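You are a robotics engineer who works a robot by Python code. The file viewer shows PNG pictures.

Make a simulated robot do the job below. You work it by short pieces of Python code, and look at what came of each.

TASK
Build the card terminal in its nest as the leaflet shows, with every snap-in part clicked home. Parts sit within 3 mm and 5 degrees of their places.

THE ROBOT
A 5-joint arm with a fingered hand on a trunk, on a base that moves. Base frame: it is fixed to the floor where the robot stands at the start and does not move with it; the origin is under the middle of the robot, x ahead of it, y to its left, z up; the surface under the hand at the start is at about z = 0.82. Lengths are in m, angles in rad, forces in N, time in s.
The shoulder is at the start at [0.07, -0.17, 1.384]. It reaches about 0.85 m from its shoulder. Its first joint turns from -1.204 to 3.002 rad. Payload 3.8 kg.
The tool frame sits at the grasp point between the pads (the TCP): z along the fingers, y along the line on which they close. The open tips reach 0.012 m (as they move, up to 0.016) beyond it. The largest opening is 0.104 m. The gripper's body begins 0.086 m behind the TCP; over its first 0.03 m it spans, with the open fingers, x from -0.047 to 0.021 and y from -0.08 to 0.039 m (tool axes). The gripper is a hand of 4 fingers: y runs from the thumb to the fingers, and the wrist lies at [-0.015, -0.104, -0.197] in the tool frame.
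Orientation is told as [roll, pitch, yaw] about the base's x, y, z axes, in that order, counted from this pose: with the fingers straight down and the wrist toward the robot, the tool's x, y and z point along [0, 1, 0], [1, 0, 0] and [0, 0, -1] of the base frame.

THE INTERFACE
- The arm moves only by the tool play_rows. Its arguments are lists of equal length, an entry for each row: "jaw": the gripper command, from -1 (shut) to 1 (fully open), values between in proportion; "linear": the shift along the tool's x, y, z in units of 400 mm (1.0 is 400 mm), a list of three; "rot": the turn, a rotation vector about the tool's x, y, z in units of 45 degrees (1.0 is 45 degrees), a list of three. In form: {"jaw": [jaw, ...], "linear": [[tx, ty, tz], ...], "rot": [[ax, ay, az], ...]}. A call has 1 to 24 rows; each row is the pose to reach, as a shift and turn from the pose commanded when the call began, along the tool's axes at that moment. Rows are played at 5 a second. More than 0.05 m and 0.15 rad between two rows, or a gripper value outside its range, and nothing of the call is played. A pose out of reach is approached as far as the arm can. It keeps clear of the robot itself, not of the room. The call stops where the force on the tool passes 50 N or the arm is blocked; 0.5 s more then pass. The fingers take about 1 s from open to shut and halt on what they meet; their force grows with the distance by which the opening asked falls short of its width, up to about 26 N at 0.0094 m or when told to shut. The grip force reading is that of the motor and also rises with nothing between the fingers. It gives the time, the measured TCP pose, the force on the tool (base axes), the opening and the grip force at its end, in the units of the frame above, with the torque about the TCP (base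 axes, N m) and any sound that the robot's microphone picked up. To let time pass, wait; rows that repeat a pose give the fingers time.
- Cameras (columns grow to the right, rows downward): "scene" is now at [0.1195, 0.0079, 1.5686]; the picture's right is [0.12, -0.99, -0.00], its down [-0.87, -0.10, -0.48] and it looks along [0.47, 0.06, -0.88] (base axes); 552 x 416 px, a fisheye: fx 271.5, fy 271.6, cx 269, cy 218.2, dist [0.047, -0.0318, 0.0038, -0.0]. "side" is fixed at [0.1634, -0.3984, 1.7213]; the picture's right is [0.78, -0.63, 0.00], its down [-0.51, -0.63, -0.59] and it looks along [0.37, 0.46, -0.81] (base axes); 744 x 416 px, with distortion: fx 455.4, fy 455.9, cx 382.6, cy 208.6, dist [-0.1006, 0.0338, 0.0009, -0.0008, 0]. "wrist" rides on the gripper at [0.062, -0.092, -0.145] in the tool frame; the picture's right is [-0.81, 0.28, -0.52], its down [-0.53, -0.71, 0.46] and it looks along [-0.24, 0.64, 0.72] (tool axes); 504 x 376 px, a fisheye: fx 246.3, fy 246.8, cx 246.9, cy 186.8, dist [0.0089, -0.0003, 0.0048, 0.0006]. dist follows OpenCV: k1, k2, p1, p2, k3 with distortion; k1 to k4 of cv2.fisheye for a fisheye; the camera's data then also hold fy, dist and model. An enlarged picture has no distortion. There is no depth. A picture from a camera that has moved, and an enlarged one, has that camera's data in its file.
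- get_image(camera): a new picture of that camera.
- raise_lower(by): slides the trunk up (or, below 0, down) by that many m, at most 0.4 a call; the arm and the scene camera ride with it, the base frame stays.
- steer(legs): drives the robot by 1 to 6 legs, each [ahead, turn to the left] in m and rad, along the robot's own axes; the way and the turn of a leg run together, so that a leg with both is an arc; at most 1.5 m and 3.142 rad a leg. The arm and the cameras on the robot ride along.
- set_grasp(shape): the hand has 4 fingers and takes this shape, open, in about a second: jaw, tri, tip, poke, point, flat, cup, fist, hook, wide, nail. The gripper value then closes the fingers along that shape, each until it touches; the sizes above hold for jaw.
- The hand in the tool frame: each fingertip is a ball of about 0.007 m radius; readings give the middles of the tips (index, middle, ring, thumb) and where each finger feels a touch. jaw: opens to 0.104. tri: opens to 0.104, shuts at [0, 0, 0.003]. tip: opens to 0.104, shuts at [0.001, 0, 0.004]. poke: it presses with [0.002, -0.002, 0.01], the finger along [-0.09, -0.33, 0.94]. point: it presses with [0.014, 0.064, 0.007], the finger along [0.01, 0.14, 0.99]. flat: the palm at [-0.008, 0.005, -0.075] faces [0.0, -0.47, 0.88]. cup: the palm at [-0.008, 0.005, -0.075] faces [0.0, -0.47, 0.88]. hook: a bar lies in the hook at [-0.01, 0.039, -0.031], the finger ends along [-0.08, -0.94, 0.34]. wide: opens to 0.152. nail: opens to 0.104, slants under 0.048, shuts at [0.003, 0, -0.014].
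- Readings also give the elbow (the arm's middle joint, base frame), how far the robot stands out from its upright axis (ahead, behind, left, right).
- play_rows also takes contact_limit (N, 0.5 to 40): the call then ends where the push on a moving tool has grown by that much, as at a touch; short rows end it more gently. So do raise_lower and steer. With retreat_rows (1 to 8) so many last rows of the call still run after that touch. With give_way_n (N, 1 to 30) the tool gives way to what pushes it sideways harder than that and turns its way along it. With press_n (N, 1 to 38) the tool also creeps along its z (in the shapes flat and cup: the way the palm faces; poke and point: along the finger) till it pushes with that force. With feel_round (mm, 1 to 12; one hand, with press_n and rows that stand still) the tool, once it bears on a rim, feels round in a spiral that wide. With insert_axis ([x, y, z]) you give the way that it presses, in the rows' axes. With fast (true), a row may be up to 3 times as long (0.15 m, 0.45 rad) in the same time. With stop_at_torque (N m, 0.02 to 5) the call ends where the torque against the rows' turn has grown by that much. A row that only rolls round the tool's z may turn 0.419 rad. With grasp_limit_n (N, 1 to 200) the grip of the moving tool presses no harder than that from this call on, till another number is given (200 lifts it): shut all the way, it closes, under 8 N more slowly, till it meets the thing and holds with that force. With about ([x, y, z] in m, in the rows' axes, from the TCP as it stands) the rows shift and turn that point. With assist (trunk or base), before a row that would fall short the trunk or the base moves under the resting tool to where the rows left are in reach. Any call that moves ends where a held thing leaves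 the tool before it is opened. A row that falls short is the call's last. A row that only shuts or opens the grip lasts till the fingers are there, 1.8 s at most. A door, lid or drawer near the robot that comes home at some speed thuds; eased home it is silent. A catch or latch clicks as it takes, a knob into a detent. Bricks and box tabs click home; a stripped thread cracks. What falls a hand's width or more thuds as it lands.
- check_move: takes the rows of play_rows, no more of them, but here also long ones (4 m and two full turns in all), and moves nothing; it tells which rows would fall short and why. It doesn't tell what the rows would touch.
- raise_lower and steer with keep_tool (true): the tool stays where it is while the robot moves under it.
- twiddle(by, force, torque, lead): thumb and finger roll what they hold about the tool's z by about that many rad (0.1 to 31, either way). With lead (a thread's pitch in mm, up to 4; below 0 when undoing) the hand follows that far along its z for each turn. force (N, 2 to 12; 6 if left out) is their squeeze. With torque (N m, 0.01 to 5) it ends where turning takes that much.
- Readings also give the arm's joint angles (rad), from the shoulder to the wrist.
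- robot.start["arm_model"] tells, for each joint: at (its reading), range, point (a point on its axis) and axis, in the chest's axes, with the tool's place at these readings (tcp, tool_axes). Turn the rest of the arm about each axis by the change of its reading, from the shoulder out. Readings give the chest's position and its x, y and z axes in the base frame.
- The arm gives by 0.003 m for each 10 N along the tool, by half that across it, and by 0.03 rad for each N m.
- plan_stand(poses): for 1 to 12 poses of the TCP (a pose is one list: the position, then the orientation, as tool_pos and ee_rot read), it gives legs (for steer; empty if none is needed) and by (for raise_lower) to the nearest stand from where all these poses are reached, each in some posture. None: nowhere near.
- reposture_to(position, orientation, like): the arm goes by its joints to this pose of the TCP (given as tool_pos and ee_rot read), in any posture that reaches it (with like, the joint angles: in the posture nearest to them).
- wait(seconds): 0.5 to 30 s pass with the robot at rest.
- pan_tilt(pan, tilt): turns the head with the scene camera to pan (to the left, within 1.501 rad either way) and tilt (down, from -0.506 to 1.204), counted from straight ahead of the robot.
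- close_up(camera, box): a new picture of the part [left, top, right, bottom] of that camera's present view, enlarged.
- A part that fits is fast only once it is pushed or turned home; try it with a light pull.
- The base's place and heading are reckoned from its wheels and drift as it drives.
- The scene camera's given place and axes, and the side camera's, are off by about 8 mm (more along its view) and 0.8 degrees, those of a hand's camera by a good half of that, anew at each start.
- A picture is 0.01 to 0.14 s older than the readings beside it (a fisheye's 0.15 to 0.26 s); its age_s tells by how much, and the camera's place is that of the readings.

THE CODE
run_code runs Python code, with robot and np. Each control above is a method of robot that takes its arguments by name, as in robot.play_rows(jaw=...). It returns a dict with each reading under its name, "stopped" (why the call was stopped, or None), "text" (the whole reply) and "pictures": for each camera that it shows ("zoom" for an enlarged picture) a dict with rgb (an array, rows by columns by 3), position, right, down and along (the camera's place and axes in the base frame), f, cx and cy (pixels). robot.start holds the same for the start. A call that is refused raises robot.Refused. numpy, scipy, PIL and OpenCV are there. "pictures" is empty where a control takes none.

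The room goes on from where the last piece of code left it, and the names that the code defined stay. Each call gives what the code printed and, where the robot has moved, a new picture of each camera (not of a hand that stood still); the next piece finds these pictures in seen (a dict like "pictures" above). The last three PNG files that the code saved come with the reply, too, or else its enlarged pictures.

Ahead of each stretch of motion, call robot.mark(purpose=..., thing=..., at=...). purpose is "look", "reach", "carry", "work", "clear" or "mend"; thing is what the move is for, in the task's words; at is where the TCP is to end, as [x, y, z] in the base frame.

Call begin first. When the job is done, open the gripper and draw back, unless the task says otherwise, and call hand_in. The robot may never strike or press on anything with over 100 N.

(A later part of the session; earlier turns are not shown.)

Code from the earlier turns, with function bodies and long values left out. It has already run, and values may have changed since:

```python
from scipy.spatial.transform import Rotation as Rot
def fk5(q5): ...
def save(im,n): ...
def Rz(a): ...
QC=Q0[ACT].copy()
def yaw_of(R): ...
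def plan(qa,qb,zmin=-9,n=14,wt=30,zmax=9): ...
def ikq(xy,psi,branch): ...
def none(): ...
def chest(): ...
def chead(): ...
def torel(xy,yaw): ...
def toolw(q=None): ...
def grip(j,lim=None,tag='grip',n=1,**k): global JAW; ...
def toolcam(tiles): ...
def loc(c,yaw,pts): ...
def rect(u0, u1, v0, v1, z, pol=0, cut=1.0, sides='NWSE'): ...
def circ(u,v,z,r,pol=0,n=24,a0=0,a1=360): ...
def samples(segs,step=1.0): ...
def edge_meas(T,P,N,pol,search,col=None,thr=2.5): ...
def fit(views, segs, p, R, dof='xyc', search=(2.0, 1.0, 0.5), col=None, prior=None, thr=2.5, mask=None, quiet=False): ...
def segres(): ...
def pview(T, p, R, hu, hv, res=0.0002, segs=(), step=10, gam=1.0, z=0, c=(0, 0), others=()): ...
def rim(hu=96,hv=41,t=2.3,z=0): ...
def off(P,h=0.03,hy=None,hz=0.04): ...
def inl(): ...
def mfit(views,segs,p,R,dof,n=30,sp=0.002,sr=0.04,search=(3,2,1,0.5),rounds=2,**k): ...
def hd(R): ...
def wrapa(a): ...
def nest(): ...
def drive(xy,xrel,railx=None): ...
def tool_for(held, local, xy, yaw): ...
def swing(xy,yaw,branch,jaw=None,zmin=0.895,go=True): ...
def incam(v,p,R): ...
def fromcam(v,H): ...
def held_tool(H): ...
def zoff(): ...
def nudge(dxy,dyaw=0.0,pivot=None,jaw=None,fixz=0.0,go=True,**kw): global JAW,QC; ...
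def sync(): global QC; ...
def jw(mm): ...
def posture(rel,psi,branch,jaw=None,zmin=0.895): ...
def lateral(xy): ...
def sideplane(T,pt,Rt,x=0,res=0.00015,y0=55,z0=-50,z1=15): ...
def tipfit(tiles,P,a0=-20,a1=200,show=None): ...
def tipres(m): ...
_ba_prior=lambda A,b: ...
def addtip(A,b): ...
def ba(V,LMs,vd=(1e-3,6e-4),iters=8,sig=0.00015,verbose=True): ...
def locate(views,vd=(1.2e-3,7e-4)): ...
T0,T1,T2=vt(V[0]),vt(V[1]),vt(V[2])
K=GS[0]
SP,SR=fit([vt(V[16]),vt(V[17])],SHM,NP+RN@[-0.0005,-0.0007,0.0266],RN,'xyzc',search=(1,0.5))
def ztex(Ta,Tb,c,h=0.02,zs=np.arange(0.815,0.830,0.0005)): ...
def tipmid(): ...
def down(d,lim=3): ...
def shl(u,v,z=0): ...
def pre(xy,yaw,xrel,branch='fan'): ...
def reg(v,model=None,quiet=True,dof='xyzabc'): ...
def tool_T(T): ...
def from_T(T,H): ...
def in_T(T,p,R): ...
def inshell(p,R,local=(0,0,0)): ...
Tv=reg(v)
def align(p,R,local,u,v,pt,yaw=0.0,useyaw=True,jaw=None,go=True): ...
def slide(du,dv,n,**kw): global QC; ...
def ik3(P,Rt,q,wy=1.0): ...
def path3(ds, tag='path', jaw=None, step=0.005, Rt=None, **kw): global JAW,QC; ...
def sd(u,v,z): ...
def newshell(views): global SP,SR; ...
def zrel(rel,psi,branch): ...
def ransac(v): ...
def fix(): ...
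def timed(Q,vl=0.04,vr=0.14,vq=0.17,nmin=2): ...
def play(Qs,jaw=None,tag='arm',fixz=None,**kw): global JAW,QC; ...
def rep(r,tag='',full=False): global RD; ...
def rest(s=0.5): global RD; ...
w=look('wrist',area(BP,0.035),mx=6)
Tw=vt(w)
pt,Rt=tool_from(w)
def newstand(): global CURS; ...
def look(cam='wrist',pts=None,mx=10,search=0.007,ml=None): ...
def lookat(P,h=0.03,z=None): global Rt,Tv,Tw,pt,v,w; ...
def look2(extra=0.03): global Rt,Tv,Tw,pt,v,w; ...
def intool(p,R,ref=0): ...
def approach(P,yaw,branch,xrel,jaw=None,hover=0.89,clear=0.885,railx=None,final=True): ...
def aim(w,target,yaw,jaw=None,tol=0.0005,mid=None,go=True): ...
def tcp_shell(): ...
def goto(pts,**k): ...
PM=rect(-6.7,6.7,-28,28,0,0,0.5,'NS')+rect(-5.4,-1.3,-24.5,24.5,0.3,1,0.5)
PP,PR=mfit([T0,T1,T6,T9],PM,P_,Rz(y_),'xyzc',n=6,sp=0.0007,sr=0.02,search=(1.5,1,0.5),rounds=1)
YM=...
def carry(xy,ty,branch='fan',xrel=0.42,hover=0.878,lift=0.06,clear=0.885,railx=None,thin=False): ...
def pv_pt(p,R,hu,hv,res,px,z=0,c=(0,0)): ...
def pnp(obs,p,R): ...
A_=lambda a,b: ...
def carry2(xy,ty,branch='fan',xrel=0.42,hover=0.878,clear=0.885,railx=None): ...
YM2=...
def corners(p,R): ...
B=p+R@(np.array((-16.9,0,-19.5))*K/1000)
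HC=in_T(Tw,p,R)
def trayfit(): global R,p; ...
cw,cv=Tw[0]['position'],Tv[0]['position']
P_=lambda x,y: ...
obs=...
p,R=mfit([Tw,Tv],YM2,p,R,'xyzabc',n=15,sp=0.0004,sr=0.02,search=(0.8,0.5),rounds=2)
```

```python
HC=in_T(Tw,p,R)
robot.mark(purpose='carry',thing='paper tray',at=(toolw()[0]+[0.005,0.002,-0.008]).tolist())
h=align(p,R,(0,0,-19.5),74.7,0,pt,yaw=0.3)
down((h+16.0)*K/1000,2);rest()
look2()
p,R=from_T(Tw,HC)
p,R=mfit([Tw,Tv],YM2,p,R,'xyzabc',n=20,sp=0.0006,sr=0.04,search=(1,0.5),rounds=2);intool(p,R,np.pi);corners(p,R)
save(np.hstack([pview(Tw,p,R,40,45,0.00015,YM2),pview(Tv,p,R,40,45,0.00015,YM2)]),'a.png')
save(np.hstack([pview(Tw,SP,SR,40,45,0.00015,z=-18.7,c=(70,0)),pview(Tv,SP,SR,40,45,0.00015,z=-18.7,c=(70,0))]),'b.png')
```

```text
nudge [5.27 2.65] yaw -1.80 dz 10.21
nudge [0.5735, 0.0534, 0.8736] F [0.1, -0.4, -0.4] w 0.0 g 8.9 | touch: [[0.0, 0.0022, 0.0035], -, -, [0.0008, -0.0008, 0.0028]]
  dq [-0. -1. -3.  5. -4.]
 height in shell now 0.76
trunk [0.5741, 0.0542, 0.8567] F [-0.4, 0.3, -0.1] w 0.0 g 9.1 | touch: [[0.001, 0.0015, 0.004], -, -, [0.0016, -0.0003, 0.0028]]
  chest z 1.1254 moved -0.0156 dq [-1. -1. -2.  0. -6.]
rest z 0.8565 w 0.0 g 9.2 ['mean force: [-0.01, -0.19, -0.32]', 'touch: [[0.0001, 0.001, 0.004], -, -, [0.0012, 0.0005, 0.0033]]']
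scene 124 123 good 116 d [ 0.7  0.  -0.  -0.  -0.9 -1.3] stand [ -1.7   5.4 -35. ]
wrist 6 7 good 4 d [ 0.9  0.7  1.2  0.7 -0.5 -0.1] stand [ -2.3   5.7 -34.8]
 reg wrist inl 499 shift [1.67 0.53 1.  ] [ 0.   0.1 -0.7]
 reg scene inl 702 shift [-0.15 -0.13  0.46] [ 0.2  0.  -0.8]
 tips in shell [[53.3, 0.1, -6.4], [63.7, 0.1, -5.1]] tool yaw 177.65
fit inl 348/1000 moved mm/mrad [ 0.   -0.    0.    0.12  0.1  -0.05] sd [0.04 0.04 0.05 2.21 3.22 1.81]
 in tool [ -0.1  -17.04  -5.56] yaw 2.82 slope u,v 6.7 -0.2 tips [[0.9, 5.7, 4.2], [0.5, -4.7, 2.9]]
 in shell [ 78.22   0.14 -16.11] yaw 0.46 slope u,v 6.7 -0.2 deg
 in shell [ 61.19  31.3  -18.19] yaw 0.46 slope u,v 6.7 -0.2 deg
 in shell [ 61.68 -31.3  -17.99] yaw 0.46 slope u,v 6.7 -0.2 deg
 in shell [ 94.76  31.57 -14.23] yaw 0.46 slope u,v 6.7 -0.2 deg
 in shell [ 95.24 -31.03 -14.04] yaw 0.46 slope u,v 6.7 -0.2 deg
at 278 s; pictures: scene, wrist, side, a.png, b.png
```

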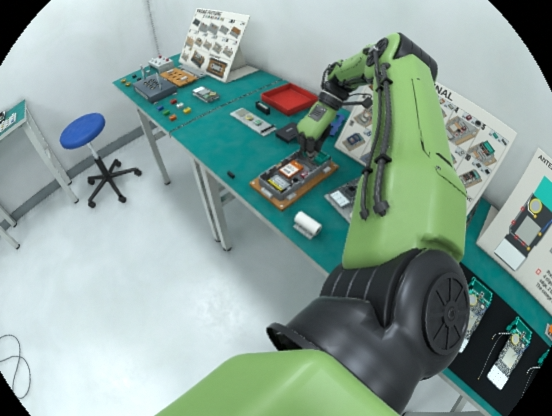

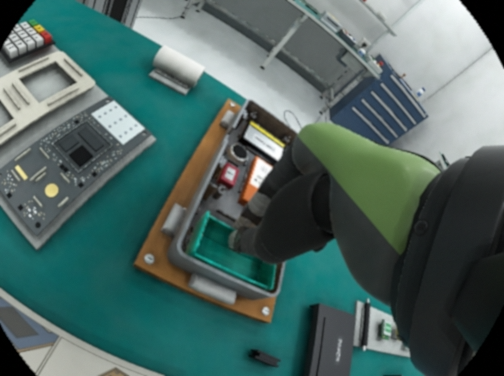

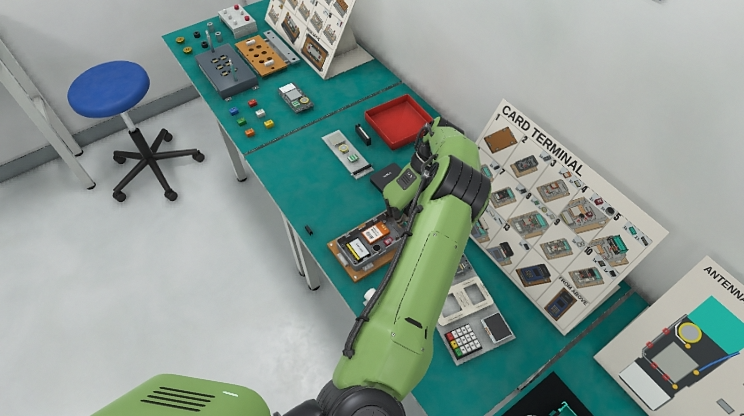

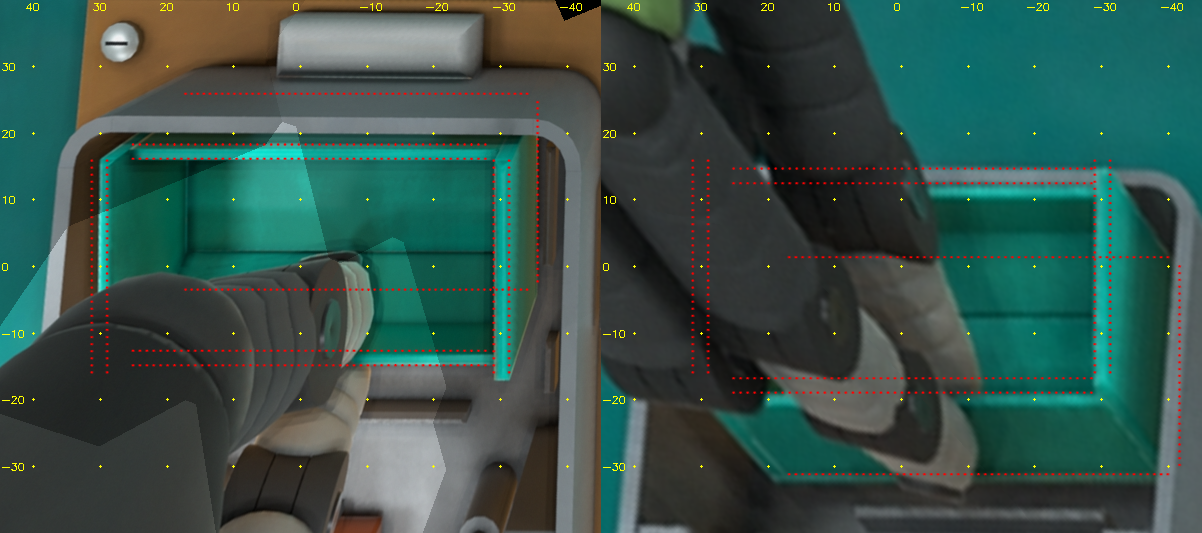

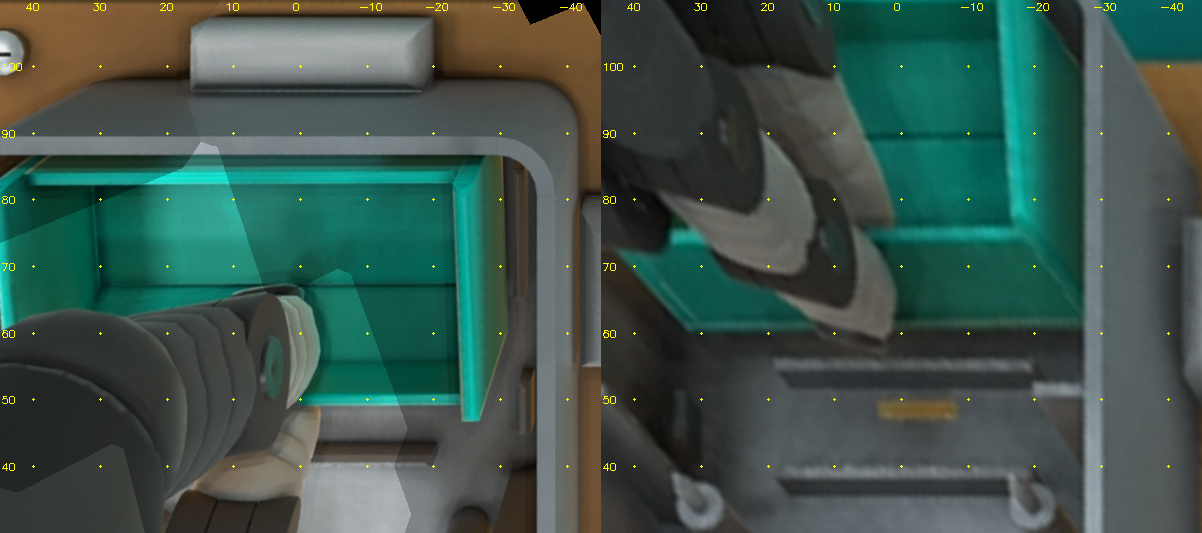

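```python
cw,cv=Tw[0]['position'],Tv[0]['position'];P_=lambda x,y:pv_pt(p,R,40,45,0.00015,(x,y))
obs=[(cw,P_(511,380),(-16.9,-31.3,0)),(cw,P_(97,163),(16.9,31.3,0)),(cw,P_(538,282),(-16.9,-31.3,-19.5)),
(cv,P_(1109-601,166),(16.9,-31.3,0)),(cv,P_(775-601,482),(-16.9,31.3,-19.5))]
p1,R1=pnp(obs,p,R);intool(p1,R1,np.pi);corners(p1,R1)
p1,R1=fit([Tw,Tv],YM2[:8]+YM2[10:],p1,R1,'xyzabc',search=(0.7,0.5));intool(p1,R1,np.pi);corners(p1,R1)
save(np.hstack([pview(Tw,p1,R1,40,45,0.00015,YM2),pview(Tv,p1,R1,40,45,0.00015,YM2)]),'a.png')
```

```text
res [0.24 0.99 0.39 0.25 0.56]
 in tool [ -0.16 -15.61  -4.5 ] yaw 2.66 slope u,v 9.4 0.6 tips [[0.9, 5.7, 4.2], [0.5, -4.7, 2.9]]
 in shell [ 77.72   0.53 -17.02] yaw 0.30 slope u,v 9.4 0.6 deg
 in shell [ 60.83  31.74 -19.46] yaw 0.30 slope u,v 9.4 0.6 deg
 in shell [ 61.28 -30.85 -20.14] yaw 0.30 slope u,v 9.4 0.6 deg
 in shell [ 94.17  31.92 -13.9 ] yaw 0.30 slope u,v 9.4 0.6 deg
 in shell [ 94.62 -30.67 -14.58] yaw 0.30 slope u,v 9.4 0.6 deg
fit inl 174/816 moved mm/mrad [ 0.2  -0.01  0.22 -8.49 -4.64 -1.6 ] sd [0.04 0.08 0.06 3.16 3.49 2.34]
 in tool [ -0.16 -15.77  -4.75] yaw 2.57 slope u,v 9.7 0.1 tips [[0.9, 5.7, 4.2], [0.5, -4.7, 2.9]]
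 in shell [ 77.97   0.36 -16.76] yaw 0.21 slope u,v 9.7 0.2 deg
 in shell [ 61.19  31.6  -19.53] yaw 0.21 slope u,v 9.7 0.2 deg
 in shell [ 61.45 -31.   -19.7 ] yaw 0.21 slope u,v 9.7 0.2 deg
 in shell [ 94.5   31.72 -13.81] yaw 0.21 slope u,v 9.7 0.2 deg
 in shell [ 94.76 -30.88 -13.98] yaw 0.21 slope u,v 9.7 0.2 deg
at 278 s; pictures: a.png
```

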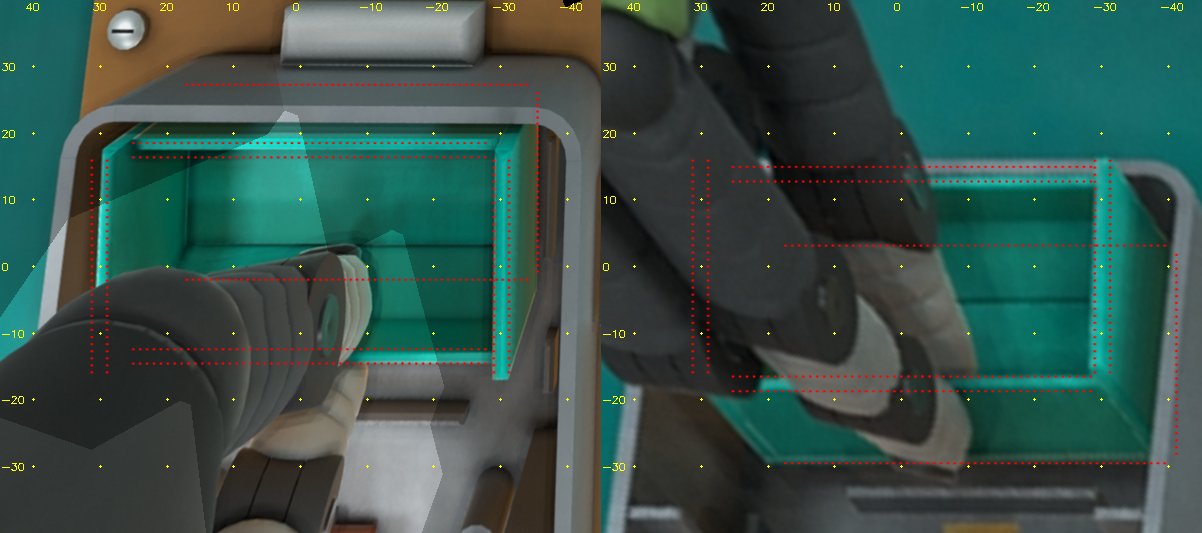

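```python
HC=in_T(Tw,p1,R1)
dz=nudge(sd(-2.0,-0.2,0),0.0)
down(0.004+dz+0.001,2);rest()
look2()
p,R=from_T(Tw,HC)
p,R=mfit([Tw,Tv],YM2[:8]+YM2[10:],p,R,'xyzabc',n=20,sp=0.0006,sr=0.04,search=(1,0.5),rounds=2);intool(p,R,np.pi);corners(p,R)
save(np.hstack([pview(Tw,p,R,40,45,0.00015,YM2),pview(Tv,p,R,40,45,0.00015,YM2)]),'a.png')
save(np.hstack([pview(Tw,SP,SR,40,45,0.00015,z=-18.7,c=(70,0)),pview(Tv,SP,SR,40,45,0.00015,z=-18.7,c=(70,0))]),'b.png')
```

```text
nudge [-2.02 -0.09] yaw 0.00 dz -2.88
nudge [0.5728, 0.0517, 0.8532] F [0.3, -0.1, -0.1] w 0.0 g 9.2 | touch: [[0.0011, 0.0009, 0.0048], -, -, [0.0008, 0.0003, 0.004]]
  dq [-3. -3. -1. -0. -6.]
trunk [0.5732, 0.0521, 0.8521] F [-1.3, -0.6, 1.1] w 0.0 g 9.1 | touch: [[0.0011, 0.0021, 0.004], -, -, [0.0008, 0.0007, 0.003]] | stopped: contact
  chest z 1.123 moved -0.0024 dq [-1. -3. -5.  7. -6.]
rest z 0.8521 w 0.0 g 9.2 ['mean force: [-0.16, -0.14, 1.46]', 'touch: [[0.0008, 0.0019, 0.0038], -, -, [0.0013, -0.0004, 0.0031]]']
scene 123 124 good 108 d [ 0.6  0.  -0.  -0.  -1.  -1.3] stand [ -1.6   5.4 -34.9]
wrist 12 10 good 7 d [-0.2 -0.4  0.4  0.2 -0.1 -0.1] stand [ -1.7   5.5 -35. ]
 reg wrist inl 509 shift [1.79 0.44 1.02] [ 0.   0.1 -1.8]
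 reg scene inl 633 shift [ 0.26  0.26 -0.15] [ 0.1  0.1 -3.7]
 tips in shell [[51.7, -0.6, -10.3], [62.0, -0.6, -9.0]] tool yaw 177.68
fit inl 241/816 moved mm/mrad [-0.01  0.   -0.    0.08 -0.74 -0.62] sd [0.05 0.07 0.07 2.59 4.29 2.38]
 in tool [ -0.92 -16.01  -4.37] yaw 2.66 slope u,v 6.5 0.1 tips [[0.9, 5.7, 4.2], [0.5, -4.7, 2.9]]
 in shell [ 75.54   0.44 -21.24] yaw 0.34 slope u,v 6.5 0.2 deg
 in shell [ 58.55  31.64 -23.06] yaw 0.34 slope u,v 6.5 0.2 deg
 in shell [ 58.95 -30.96 -23.28] yaw 0.34 slope u,v 6.5 0.2 deg
 in shell [ 92.13  31.84 -19.21] yaw 0.34 slope u,v 6.5 0.2 deg
 in shell [ 92.53 -30.76 -19.43] yaw 0.34 slope u,v 6.5 0.2 deg
at 281 s; pictures: scene, wrist, side, a.png, b.png
```

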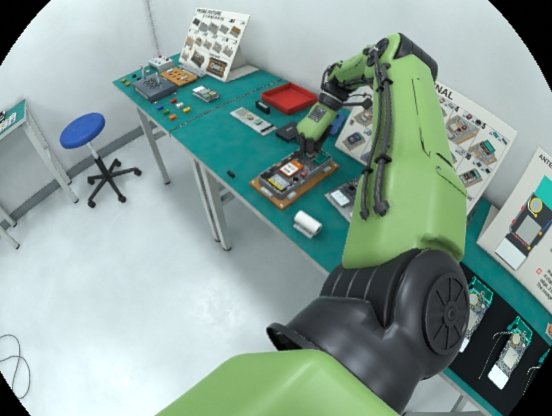

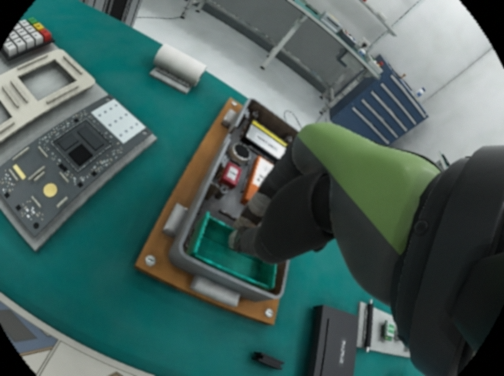

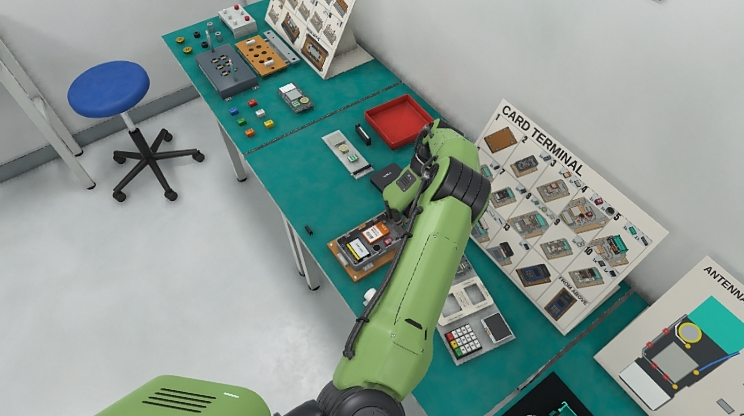

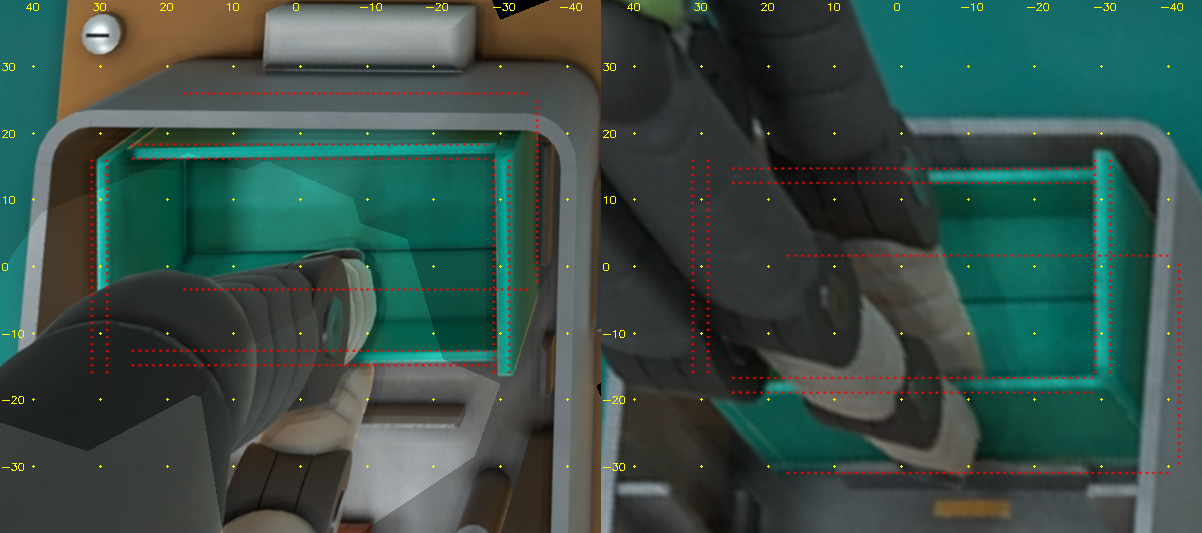

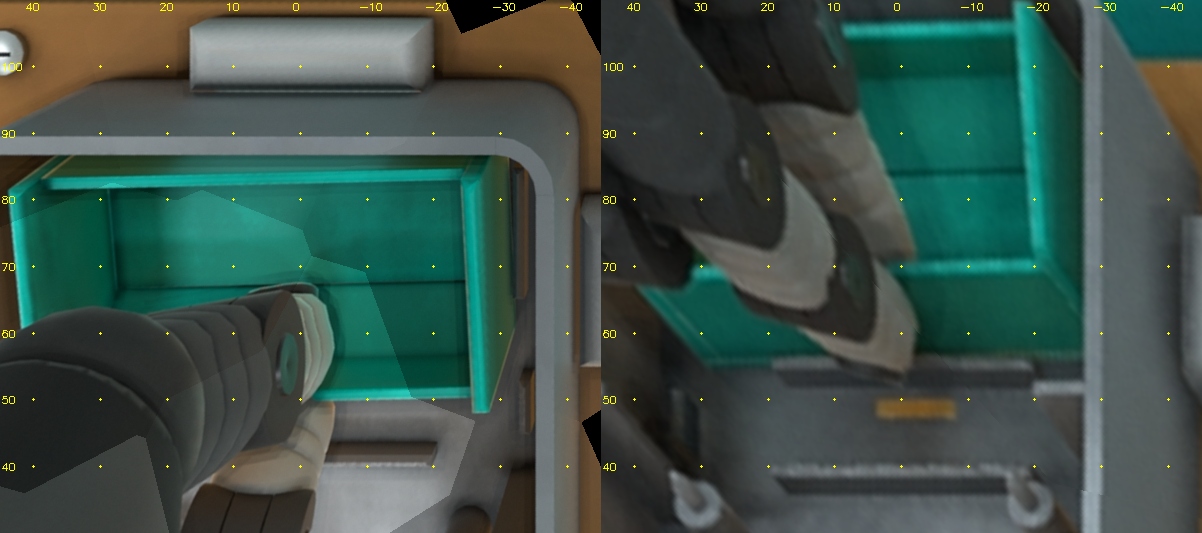

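```python
robot.mark(purpose='clear',thing='paper tray',at=toolw()[0].tolist())
grip(jw(8),n=2);rest()
look2()
p,R=shl(74.9,0,-3.3),SR.copy()
p,R=mfit([Tw,Tv],YM,p,R,'xyzabc',n=20,sp=0.0006,sr=0.04,search=(1,0.5),rounds=2);intool(p,R,np.pi);corners(p,R)
save(np.hstack([pview(Tw,p,R,40,45,0.00015,YM2),pview(Tv,p,R,40,45,0.00015,YM2)]),'a.png')
```

```text
grip [0.5734, 0.0533, 0.8516] F [1.1, -1.1, -0.7] w 0.0056 g 0.0 | mean force: [-0.3, -0.13, 0.3]
  tips [[0.0, 11.1, 3.7], [-8.1, -4.0, -49.9], [-25.3, -6.8, -55.7], [0.8, -10.9, 2.6]]
rest z 0.8517 w 0.0056 g 0.1 ['mean force: [0.22, -0.05, 0.02]']
scene 125 125 good 114 d [ 0.6  0.  -0.  -0.  -1.  -1.4] stand [ -1.6   5.5 -35. ]
wrist 10 10 good 6 d [-0.2 -0.1  0.3  0.2 -0.1 -0.1] stand [ -1.6   5.6 -35.1]
 reg wrist inl 509 shift [1.8  0.39 1.06] [ 0.   0.1 -2.1]
 reg scene inl 638 shift [ 0.23  0.22 -0.1 ] [ 0.1  0.1 -3.7]
 tips in shell [[46.5, 0.6, -10.3], [68.3, -1.0, -9.3]] tool yaw 177.69
fit inl 232/696 moved mm/mrad [ 0.   -0.02  0.01  0.36  0.13 -0.11] sd [0.05 0.07 0.07 2.96 3.88 3.05]
 in tool [ -0.65 -16.9   -3.27] yaw 2.27 slope u,v -0.7 -0.8 tips [[0.0, 11.1, 3.7], [0.8, -10.9, 2.6]]
 in shell [ 74.11  -0.12 -22.98] yaw -0.04 slope u,v -0.7 -0.8 deg
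 in shell [ 57.23  31.19 -23.2 ] yaw -0.04 slope u,v -0.7 -0.8 deg
 in shell [ 57.2  -31.4  -22.37] yaw -0.04 slope u,v -0.7 -0.8 deg
 in shell [ 91.03  31.17 -23.59] yaw -0.04 slope u,v -0.7 -0.8 deg
 in shell [ 90.99 -31.42 -22.76] yaw -0.04 slope u,v -0.7 -0.8 deg
at 283 s; pictures: scene, wrist, side, a.png
```

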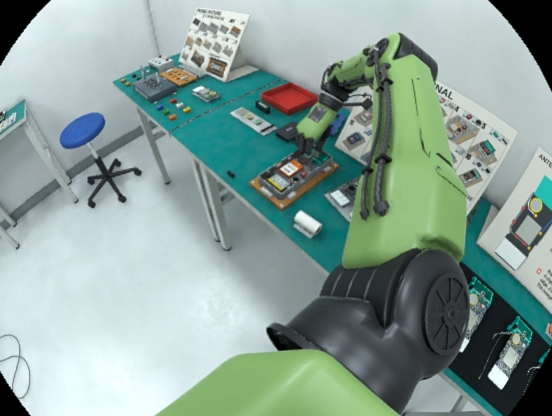

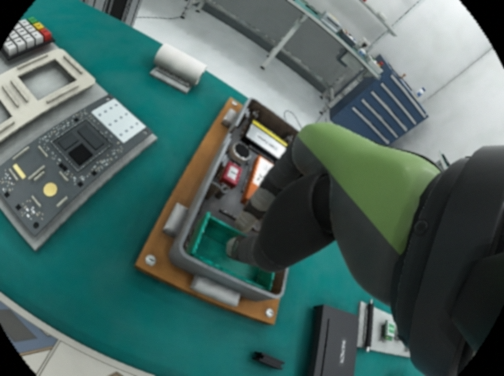

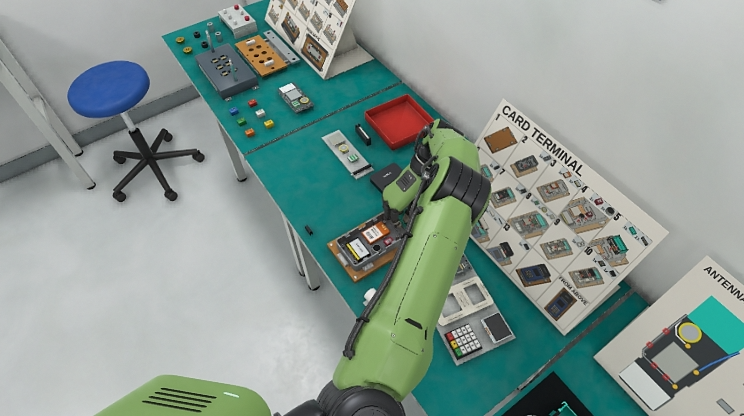

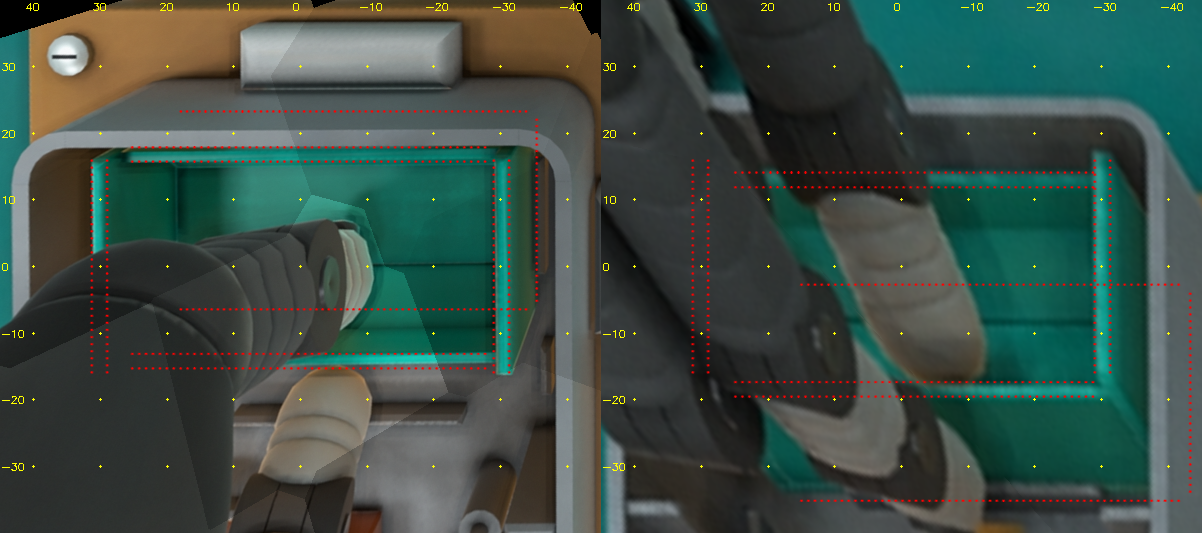

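```python
robot.mark(purpose='work',thing='paper tray',at=(toolw()[0]-[0,0,0.004]).tolist())
r=down(0.011,12);print(r['text'][-600:])
none()
```

```text
trunk [0.5753, 0.0546, 0.8465] F [-0.4, 0.1, 3.3] w 0.0068 g 0.0 | touch: [-, -, -, [0.0052, -0.0137, 0.0119]] | heard: snap | stopped: contact
  chest z 1.1162 moved -0.0068 dq [ -4.   5. -10.   0.   3.]
 -0.0068, -0.0557], [0.0009, -0.0111, 0.0026]]
touch: [-, -, -, [0.0052, -0.0137, 0.0119]]
joint angles: [-1.056, 2.129, 0.0, 0.941, 0.0, 1.408, 0.773]
elbow: [0.5122, -0.1279, 1.1779]
trunk travel left (down, up): [-0.568, 0.372]
robot x, y, heading: [0.0494, -0.3592, 1.55]
stands out: [0.487, 0.272, 0.309, 0.682]
chest position: [0.0508, -0.3578, 1.1162]
chest axes: [[0.0211, 0.9998, 0.0005], [-0.9998, 0.0211, -0.0002], [-0.0002, -0.0005, 1.0]]
head pan, tilt: [-0.75, 0.951]
heard: snap
stopped: the force on the tool changed by as much as was asked; the commanded pose is now the measured one
at 284 s; pictures: scene, wrist, side
```

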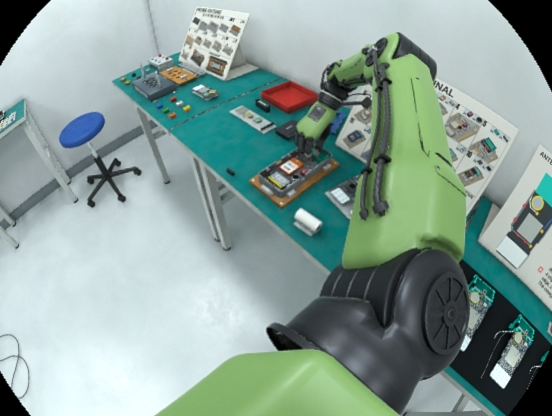

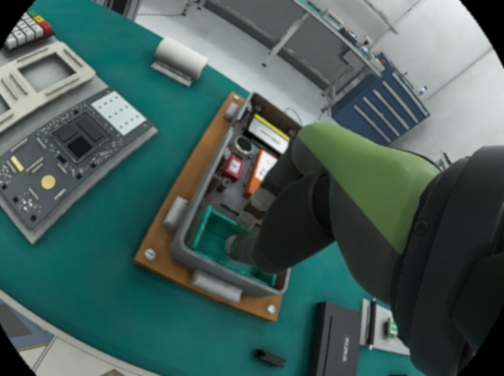

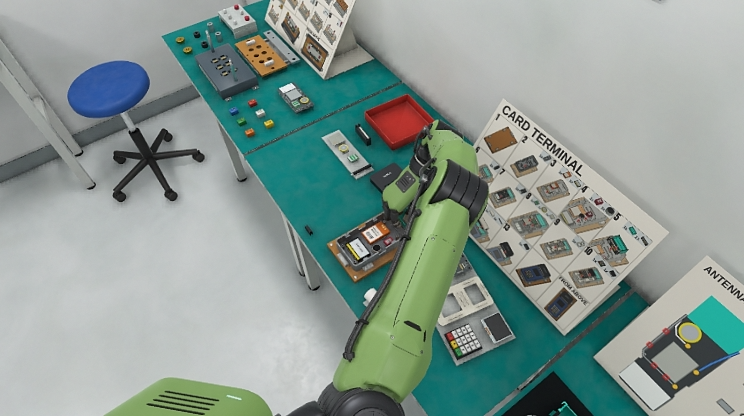

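```python
print(PP,np.degrees(hd(PR)),PM)
yw=wrapa(hd(PR)+np.pi)
for xr in [0.28,0.32,0.36,0.40,0.44]:
    try: pre(PP[:2],yw,xr,'down')
    except Exception as e: print(xr,e)
print(torel(PP[:2],yw),chest())
save(np.hstack([pview(T,PP,PR,25,45,0.00015,PM) for T in (T0,T1)]),'a.png')
```

```text
[0.6796 0.3287 0.8412] 172.1184730426282 [(array([  6.7, -27.5,   0. ]), array([ 6.7, 27.5,  0. ]), 0), (array([-6.7, 27.5,  0. ]), array([ -6.7, -27.5,   0. ]), 0), (array([ -1.3, -24. ,   0.3]), array([-1.3, 24. ,  0.3]), 1), (array([-1.8, 24.5,  0.3]), array([-4.9, 24.5,  0.3]), 1), (array([-5.4, 24. ,  0.3]), array([ -5.4, -24. ,   0.3]), 1), (array([ -4.9, -24.5,   0.3]), array([ -1.8, -24.5,   0.3]), 1)]
lat -0.604 [-0.0444  0.6431  0.8511 -0.8646  1.6624] tcp z 0.4706272262754353 (np.float64(0.038254790385147286), array([0.4626, 0.393 ]), np.float64(0.8162331524728719))
lat -0.604 [ 0.0424  0.6456  0.8605 -0.9434  1.6102] tcp z 0.4923436184183727 (np.float64(0.04164932742980471), array([0.627 , 0.3323]), np.float64(0.8255863599558306))
lat -0.604 [ 0.1294  0.6518  0.8829 -1.0352  1.5573] tcp z 0.5212413738583892 (np.float64(0.04537881516553197), array([0.8258, 0.2863]), np.float64(0.8480373900063929))
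lat -0.604 [ 0.2204  0.6624  0.9192 -1.1435  1.5007] tcp z 0.5593471985983884 (np.float64(0.049220784865672475), array([1.0967, 0.2532]), np.float64(0.8636555150892136))
lat -0.604 [ 0.3224  0.6796  0.9729 -1.2771  1.4351] tcp z 0.6112249675659258 (np.float64(0.052173648001312634), array([1.5445, 0.234 ]), np.float64(0.7300255658037507))
(array([ 0.7176, -0.6036]), np.float64(-1.6521432699383078)) (array([ 0.0366, -0.3538,  1.1162]), array([[ 0.0562, -0.9984, -0.0002],
       [ 0.9984,  0.0562, -0.0005],
       [ 0.0005, -0.0002,  1.    ]]))
at 284 s; pictures: a.png
```

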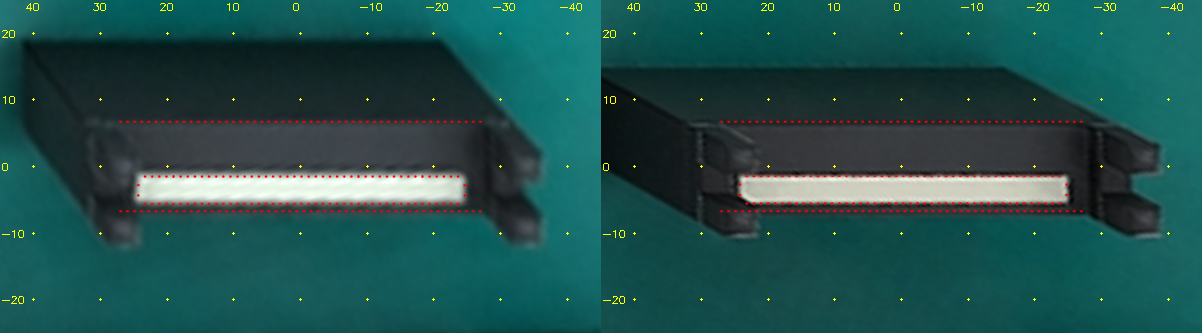

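```python
save(np.hstack([pview(T,PP,PR,70,70,0.0003,PM,z=15.8) for T in (T0,T1)]),'a.png')
qb=ikq((0.42,-0.604),wrapa(yw-chead()),'down');Q=plan(QC,qb)
for q in Q: print(np.round(fk5(q)[0],3),'%.0f'%np.degrees(yaw_of(fk5(q)[1])),np.round(q,2))
```

```text
[ 0.423 -0.516 -0.269] 88 [-1.06  2.13  0.94  1.41  0.77]
[ 0.396 -0.53  -0.312] 75 [-1.04  2.    1.03  1.24  0.86]
[ 0.37  -0.543 -0.353] 62 [-1.03  1.87  1.1   1.06  0.95]
[ 0.343 -0.553 -0.392] 48 [-1.02  1.74  1.17  0.87  1.03]
[ 0.316 -0.562 -0.43 ] 34 [-1.    1.6   1.23  0.68  1.11]
[ 0.289 -0.568 -0.466] 19 [-0.97  1.46  1.28  0.49  1.19]
[ 0.264 -0.572 -0.501] 4 [-0.93  1.31  1.32  0.29  1.26]
[ 0.244 -0.573 -0.534] -11 [-0.86  1.16  1.35  0.09  1.31]
[ 0.234 -0.571 -0.567] -27 [-0.76  1.01  1.35 -0.12  1.35]
[ 0.242 -0.568 -0.596] -42 [-0.62  0.87  1.32 -0.33  1.38]
[ 0.267 -0.566 -0.615] -55 [-0.45  0.76  1.26 -0.54  1.4 ]
[ 0.304 -0.569 -0.618] -67 [-0.26  0.7   1.18 -0.72  1.42]
[ 0.346 -0.577 -0.604] -77 [-0.08  0.66  1.1  -0.9   1.44]
[ 0.386 -0.59  -0.574] -86 [ 0.1   0.66  1.02 -1.06  1.46]
[ 0.42  -0.604 -0.533] -95 [ 0.27  0.67  0.94 -1.2   1.47]
at 284 s; pictures: a.png
```

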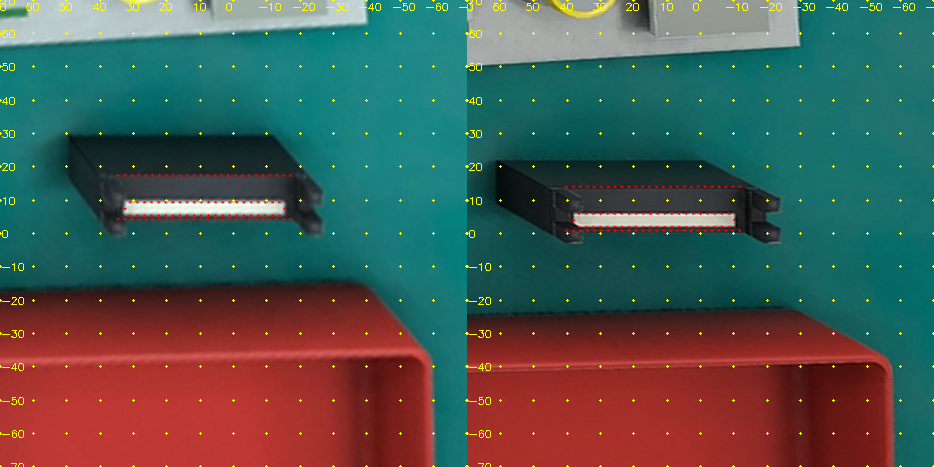

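```python
Q=plan(QC,qb,zmin=-0.545)
for q in Q: print(np.round(fk5(q)[0],3),'%.0f'%np.degrees(yaw_of(fk5(q)[1])),'tilt %.1f'%np.degrees(np.arccos(min(1,-fk5(q)[1][2,2]))),np.round(q,2))
none()
```

```text
[ 0.423 -0.516 -0.269] 88 tilt 0.4 [-1.06  2.13  0.94  1.41  0.77]
[ 0.403 -0.522 -0.309] 76 tilt 0.1 [-1.04  2.02  1.04  1.23  0.87]
[ 0.384 -0.527 -0.347] 64 tilt 0.1 [-1.02  1.91  1.14  1.04  0.96]
[ 0.364 -0.53  -0.384] 51 tilt 0.1 [-1.01  1.79  1.23  0.85  1.05]
[ 0.345 -0.533 -0.418] 38 tilt 0.1 [-0.99  1.68  1.31  0.65  1.13]
[ 0.326 -0.534 -0.449] 24 tilt 0.2 [-0.97  1.56  1.38  0.44  1.21]
[ 0.307 -0.534 -0.478] 10 tilt 0.4 [-0.94  1.43  1.45  0.23  1.28]
[ 0.29  -0.533 -0.504] -4 tilt 0.8 [-0.9   1.3   1.51  0.01  1.35]
[ 0.279 -0.532 -0.526] -18 tilt 1.7 [-0.83  1.16  1.56 -0.21  1.4 ]
[ 0.283 -0.531 -0.542] -33 tilt 3.1 [-0.72  1.02  1.58 -0.44  1.43]
[ 0.309 -0.536 -0.546] -47 tilt 5.1 [-0.56  0.9   1.58 -0.68  1.44]
[ 0.347 -0.547 -0.547] -61 tilt 5.7 [-0.33  0.79  1.5  -0.91  1.44]
[ 0.381 -0.563 -0.546] -74 tilt 4.2 [-0.11  0.71  1.34 -1.07  1.43]
[ 0.403 -0.582 -0.545] -85 tilt 1.9 [ 0.09  0.68  1.14 -1.15  1.45]
[ 0.42  -0.604 -0.533] -95 tilt 0.0 [ 0.27  0.67  0.94 -1.2   1.47]
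at 284 s; pictures: none, as the robot has not moved
```

```python
_plan=plan
def plan(qa,qb,zmin=None,**k):
    if zmin is None: zmin=min(fk5(qa)[0][2],fk5(qb)[0][2])-0.012
    return _plan(qa,qb,zmin=zmin,**k)
robot.mark(purpose='reach',thing='printer',at=[PP[0],PP[1],0.843])
approach(PP[:2],yw,'down',0.42,jaw=jw(20),hover=0.892,clear=0.885)
lookat(PP,0.04)
p,R=fit([Tw,Tv],PM,PP,PR,'xyc',search=(3,2,1,0.5));intool(p,R,np.pi)
save(np.hstack([pview(Tw,p,R,40,45,0.00015,PM),pview(Tv,p,R,40,45,0.00015,PM)]),'a.png')
```

```text
trunk [0.5753, 0.0542, 1.168] F [0.1, 0.8, -0.7] w 0.0052 g 0.1 
  chest z 1.4382 moved 0.3220 dq [ 4. -3.  1.  6. -2.]
drive 0.297 turn 0.000 lat 0.000
steer [0.5794, 0.3633, 1.1707] F [0.6, 0.1, -0.2] w 0.0052 g 0.0 
  odo [0.0592, -0.0522, 1.556] chest [0.0562, -0.0503, 1.4374] q [-1.052, 2.128, 0.0, 0.941, 0.0, 1.414, 0.771]
rest z 1.1704 w 0.0052 g 0.1 ['mean force: [-0.12, -0.01, -0.07]']
fix 147 130 136 good 130 stand [ -1.4  -3.  -35.4] chest [ 0.054  -0.0548  1.4372] heading 87.0
24 rows; min [ 0.2756 -0.6044 -0.5515] max [ 0.4183 -0.5173 -0.278 ] tilt 5.6
goal rel [ 0.4162 -0.6044] psi -94.8 [ 0.2624  0.669   0.9347 -1.1939  1.4765] z 0.900 zmin 0.886 slope [1.2509 0.2342]
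arm [0.6657, 0.3573, 0.8971] F [0.0, 0.3, -0.4] w 0.017 g 0.1 
  dq [ 7. -6. -5. -2. -5.] chest z 1.4366
rest z 0.8971 w 0.017 g 0.0 ['mean force: [-0.19, -0.1, -0.22]']
scene 181 182 good 179 d [ 0.3  0.3 -0.3  0.   0.7  1. ] stand [ -2.2  -1.9 -35.6]
wrist 2 3 good 2 d [-0.7 -0.4  1.7 -0.8  1.7  1. ] stand [ -3.3  -2.1 -36.7]
fit inl 135/424 moved mm/mrad [-0.09  0.09  0.    0.    0.   20.47] sd [0.05 0.17 3.45]
 in tool [ 0.75  5.68 55.56] yaw 1.19 slope u,v 0.0 0.0 tips [[1.4, 16.3, 4.0], [-0.4, -17.7, 3.0]]
at 298 s; pictures: scene, wrist, side, a.png
```

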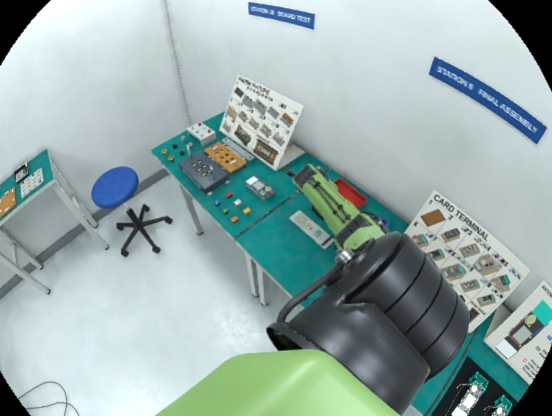

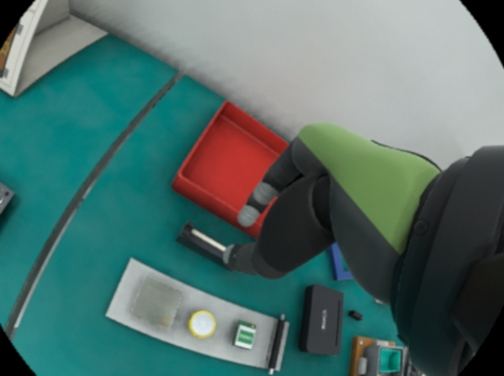

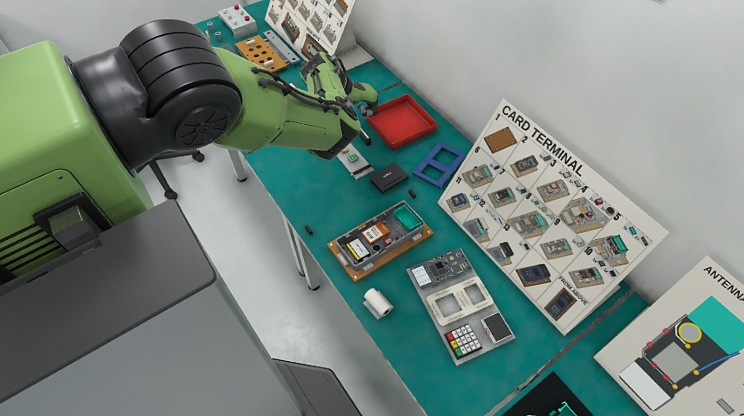

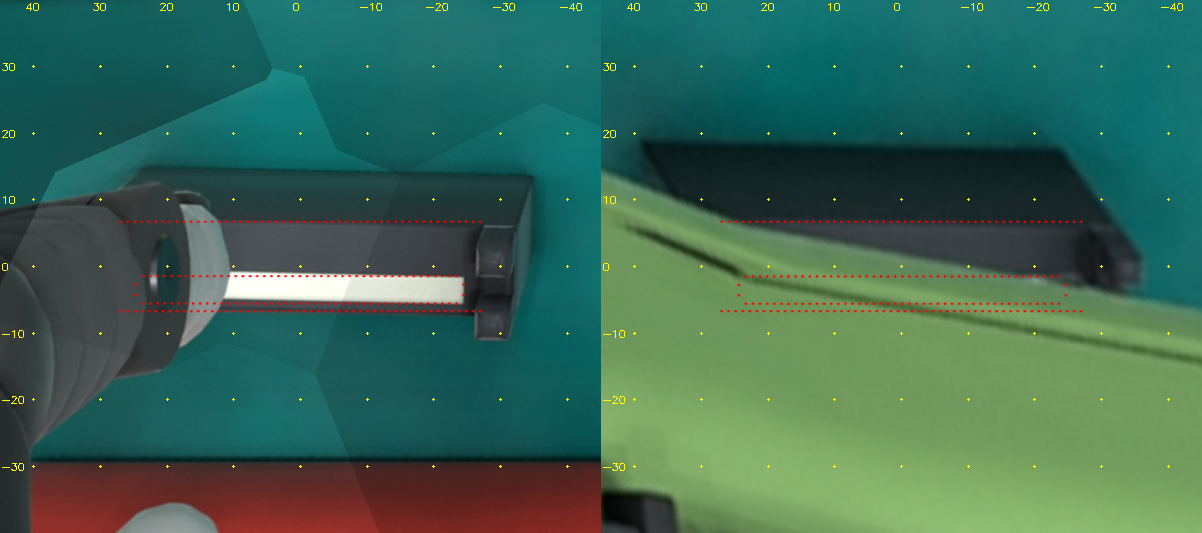

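```python
p,R=fit([Tw],PM,PP,PR,'xyc',search=(3,2,1,0.5));intool(p,R,np.pi)
G=p-[0,0,0.0026]
z=aim(w,G,hd(R)+np.pi);print(z,G)
down(z-G[2],3);rest()
p_old=p.copy();lookat(p,0.04)
p,R=fit([Tw],PM,p,R,'xyc',search=(3,2,1,0.5));intool(p,R,np.pi);print((p-p_old)*1000)
save(np.hstack([pview(Tw,p,R,40,45,0.00015,PM),pview(Tv,p,R,40,45,0.00015,PM)]),'a.png')
```

```text
fit inl 115/212 moved mm/mrad [ 0.35  0.01  0.    0.    0.   -1.76] sd [0.04 0.18 3.35]
 in tool [ 0.83  5.24 55.56] yaw -0.08 slope u,v 0.0 0.0 tips [[1.4, 16.3, 4.0], [-0.4, -17.7, 3.0]]
nudge [ 5.61 -0.48] yaw -0.08 dz -1.10
nudge [0.6737, 0.3567, 0.8968] F [0.2, 0.0, 0.2] w 0.017 g 0.0 
  dq [ 6. -4. -6. -0. -5.]
0.892224829395523 [0.6792 0.3288 0.8386]
trunk [0.6726, 0.3554, 0.8422] F [-0.1, -0.1, 0.1] w 0.017 g 0.1 
  chest z 1.3855 moved -0.0511 dq [  7.  -5. -14.   9.  -7.]
rest z 0.8422 w 0.017 g 0.1 ['mean force: [-0.1, 0.59, -0.32]']
scene 179 185 good 183 d [-0.1 -0.7  0.5  0.   0.1  0.1] stand [ -1.4  -2.7 -35.3]
wrist 6 6 good 5 d [ 0.   0.2 -0.2  0.   0.6  0.1] stand [ -1.9  -3.  -35.2]
fit inl 115/212 moved mm/mrad [-0.21  0.08  0.    0.    0.    2.01] sd [0.04 0.18 3.65]
 in tool [ 0.91 -1.54  2.17] yaw -0.12 slope u,v 0.0 0.0 tips [[1.4, 16.3, 4.0], [-0.4, -17.7, 3.0]]
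[ 0.1966 -0.1117  0.    ]
at 303 s; pictures: scene, wrist, side, a.png
```

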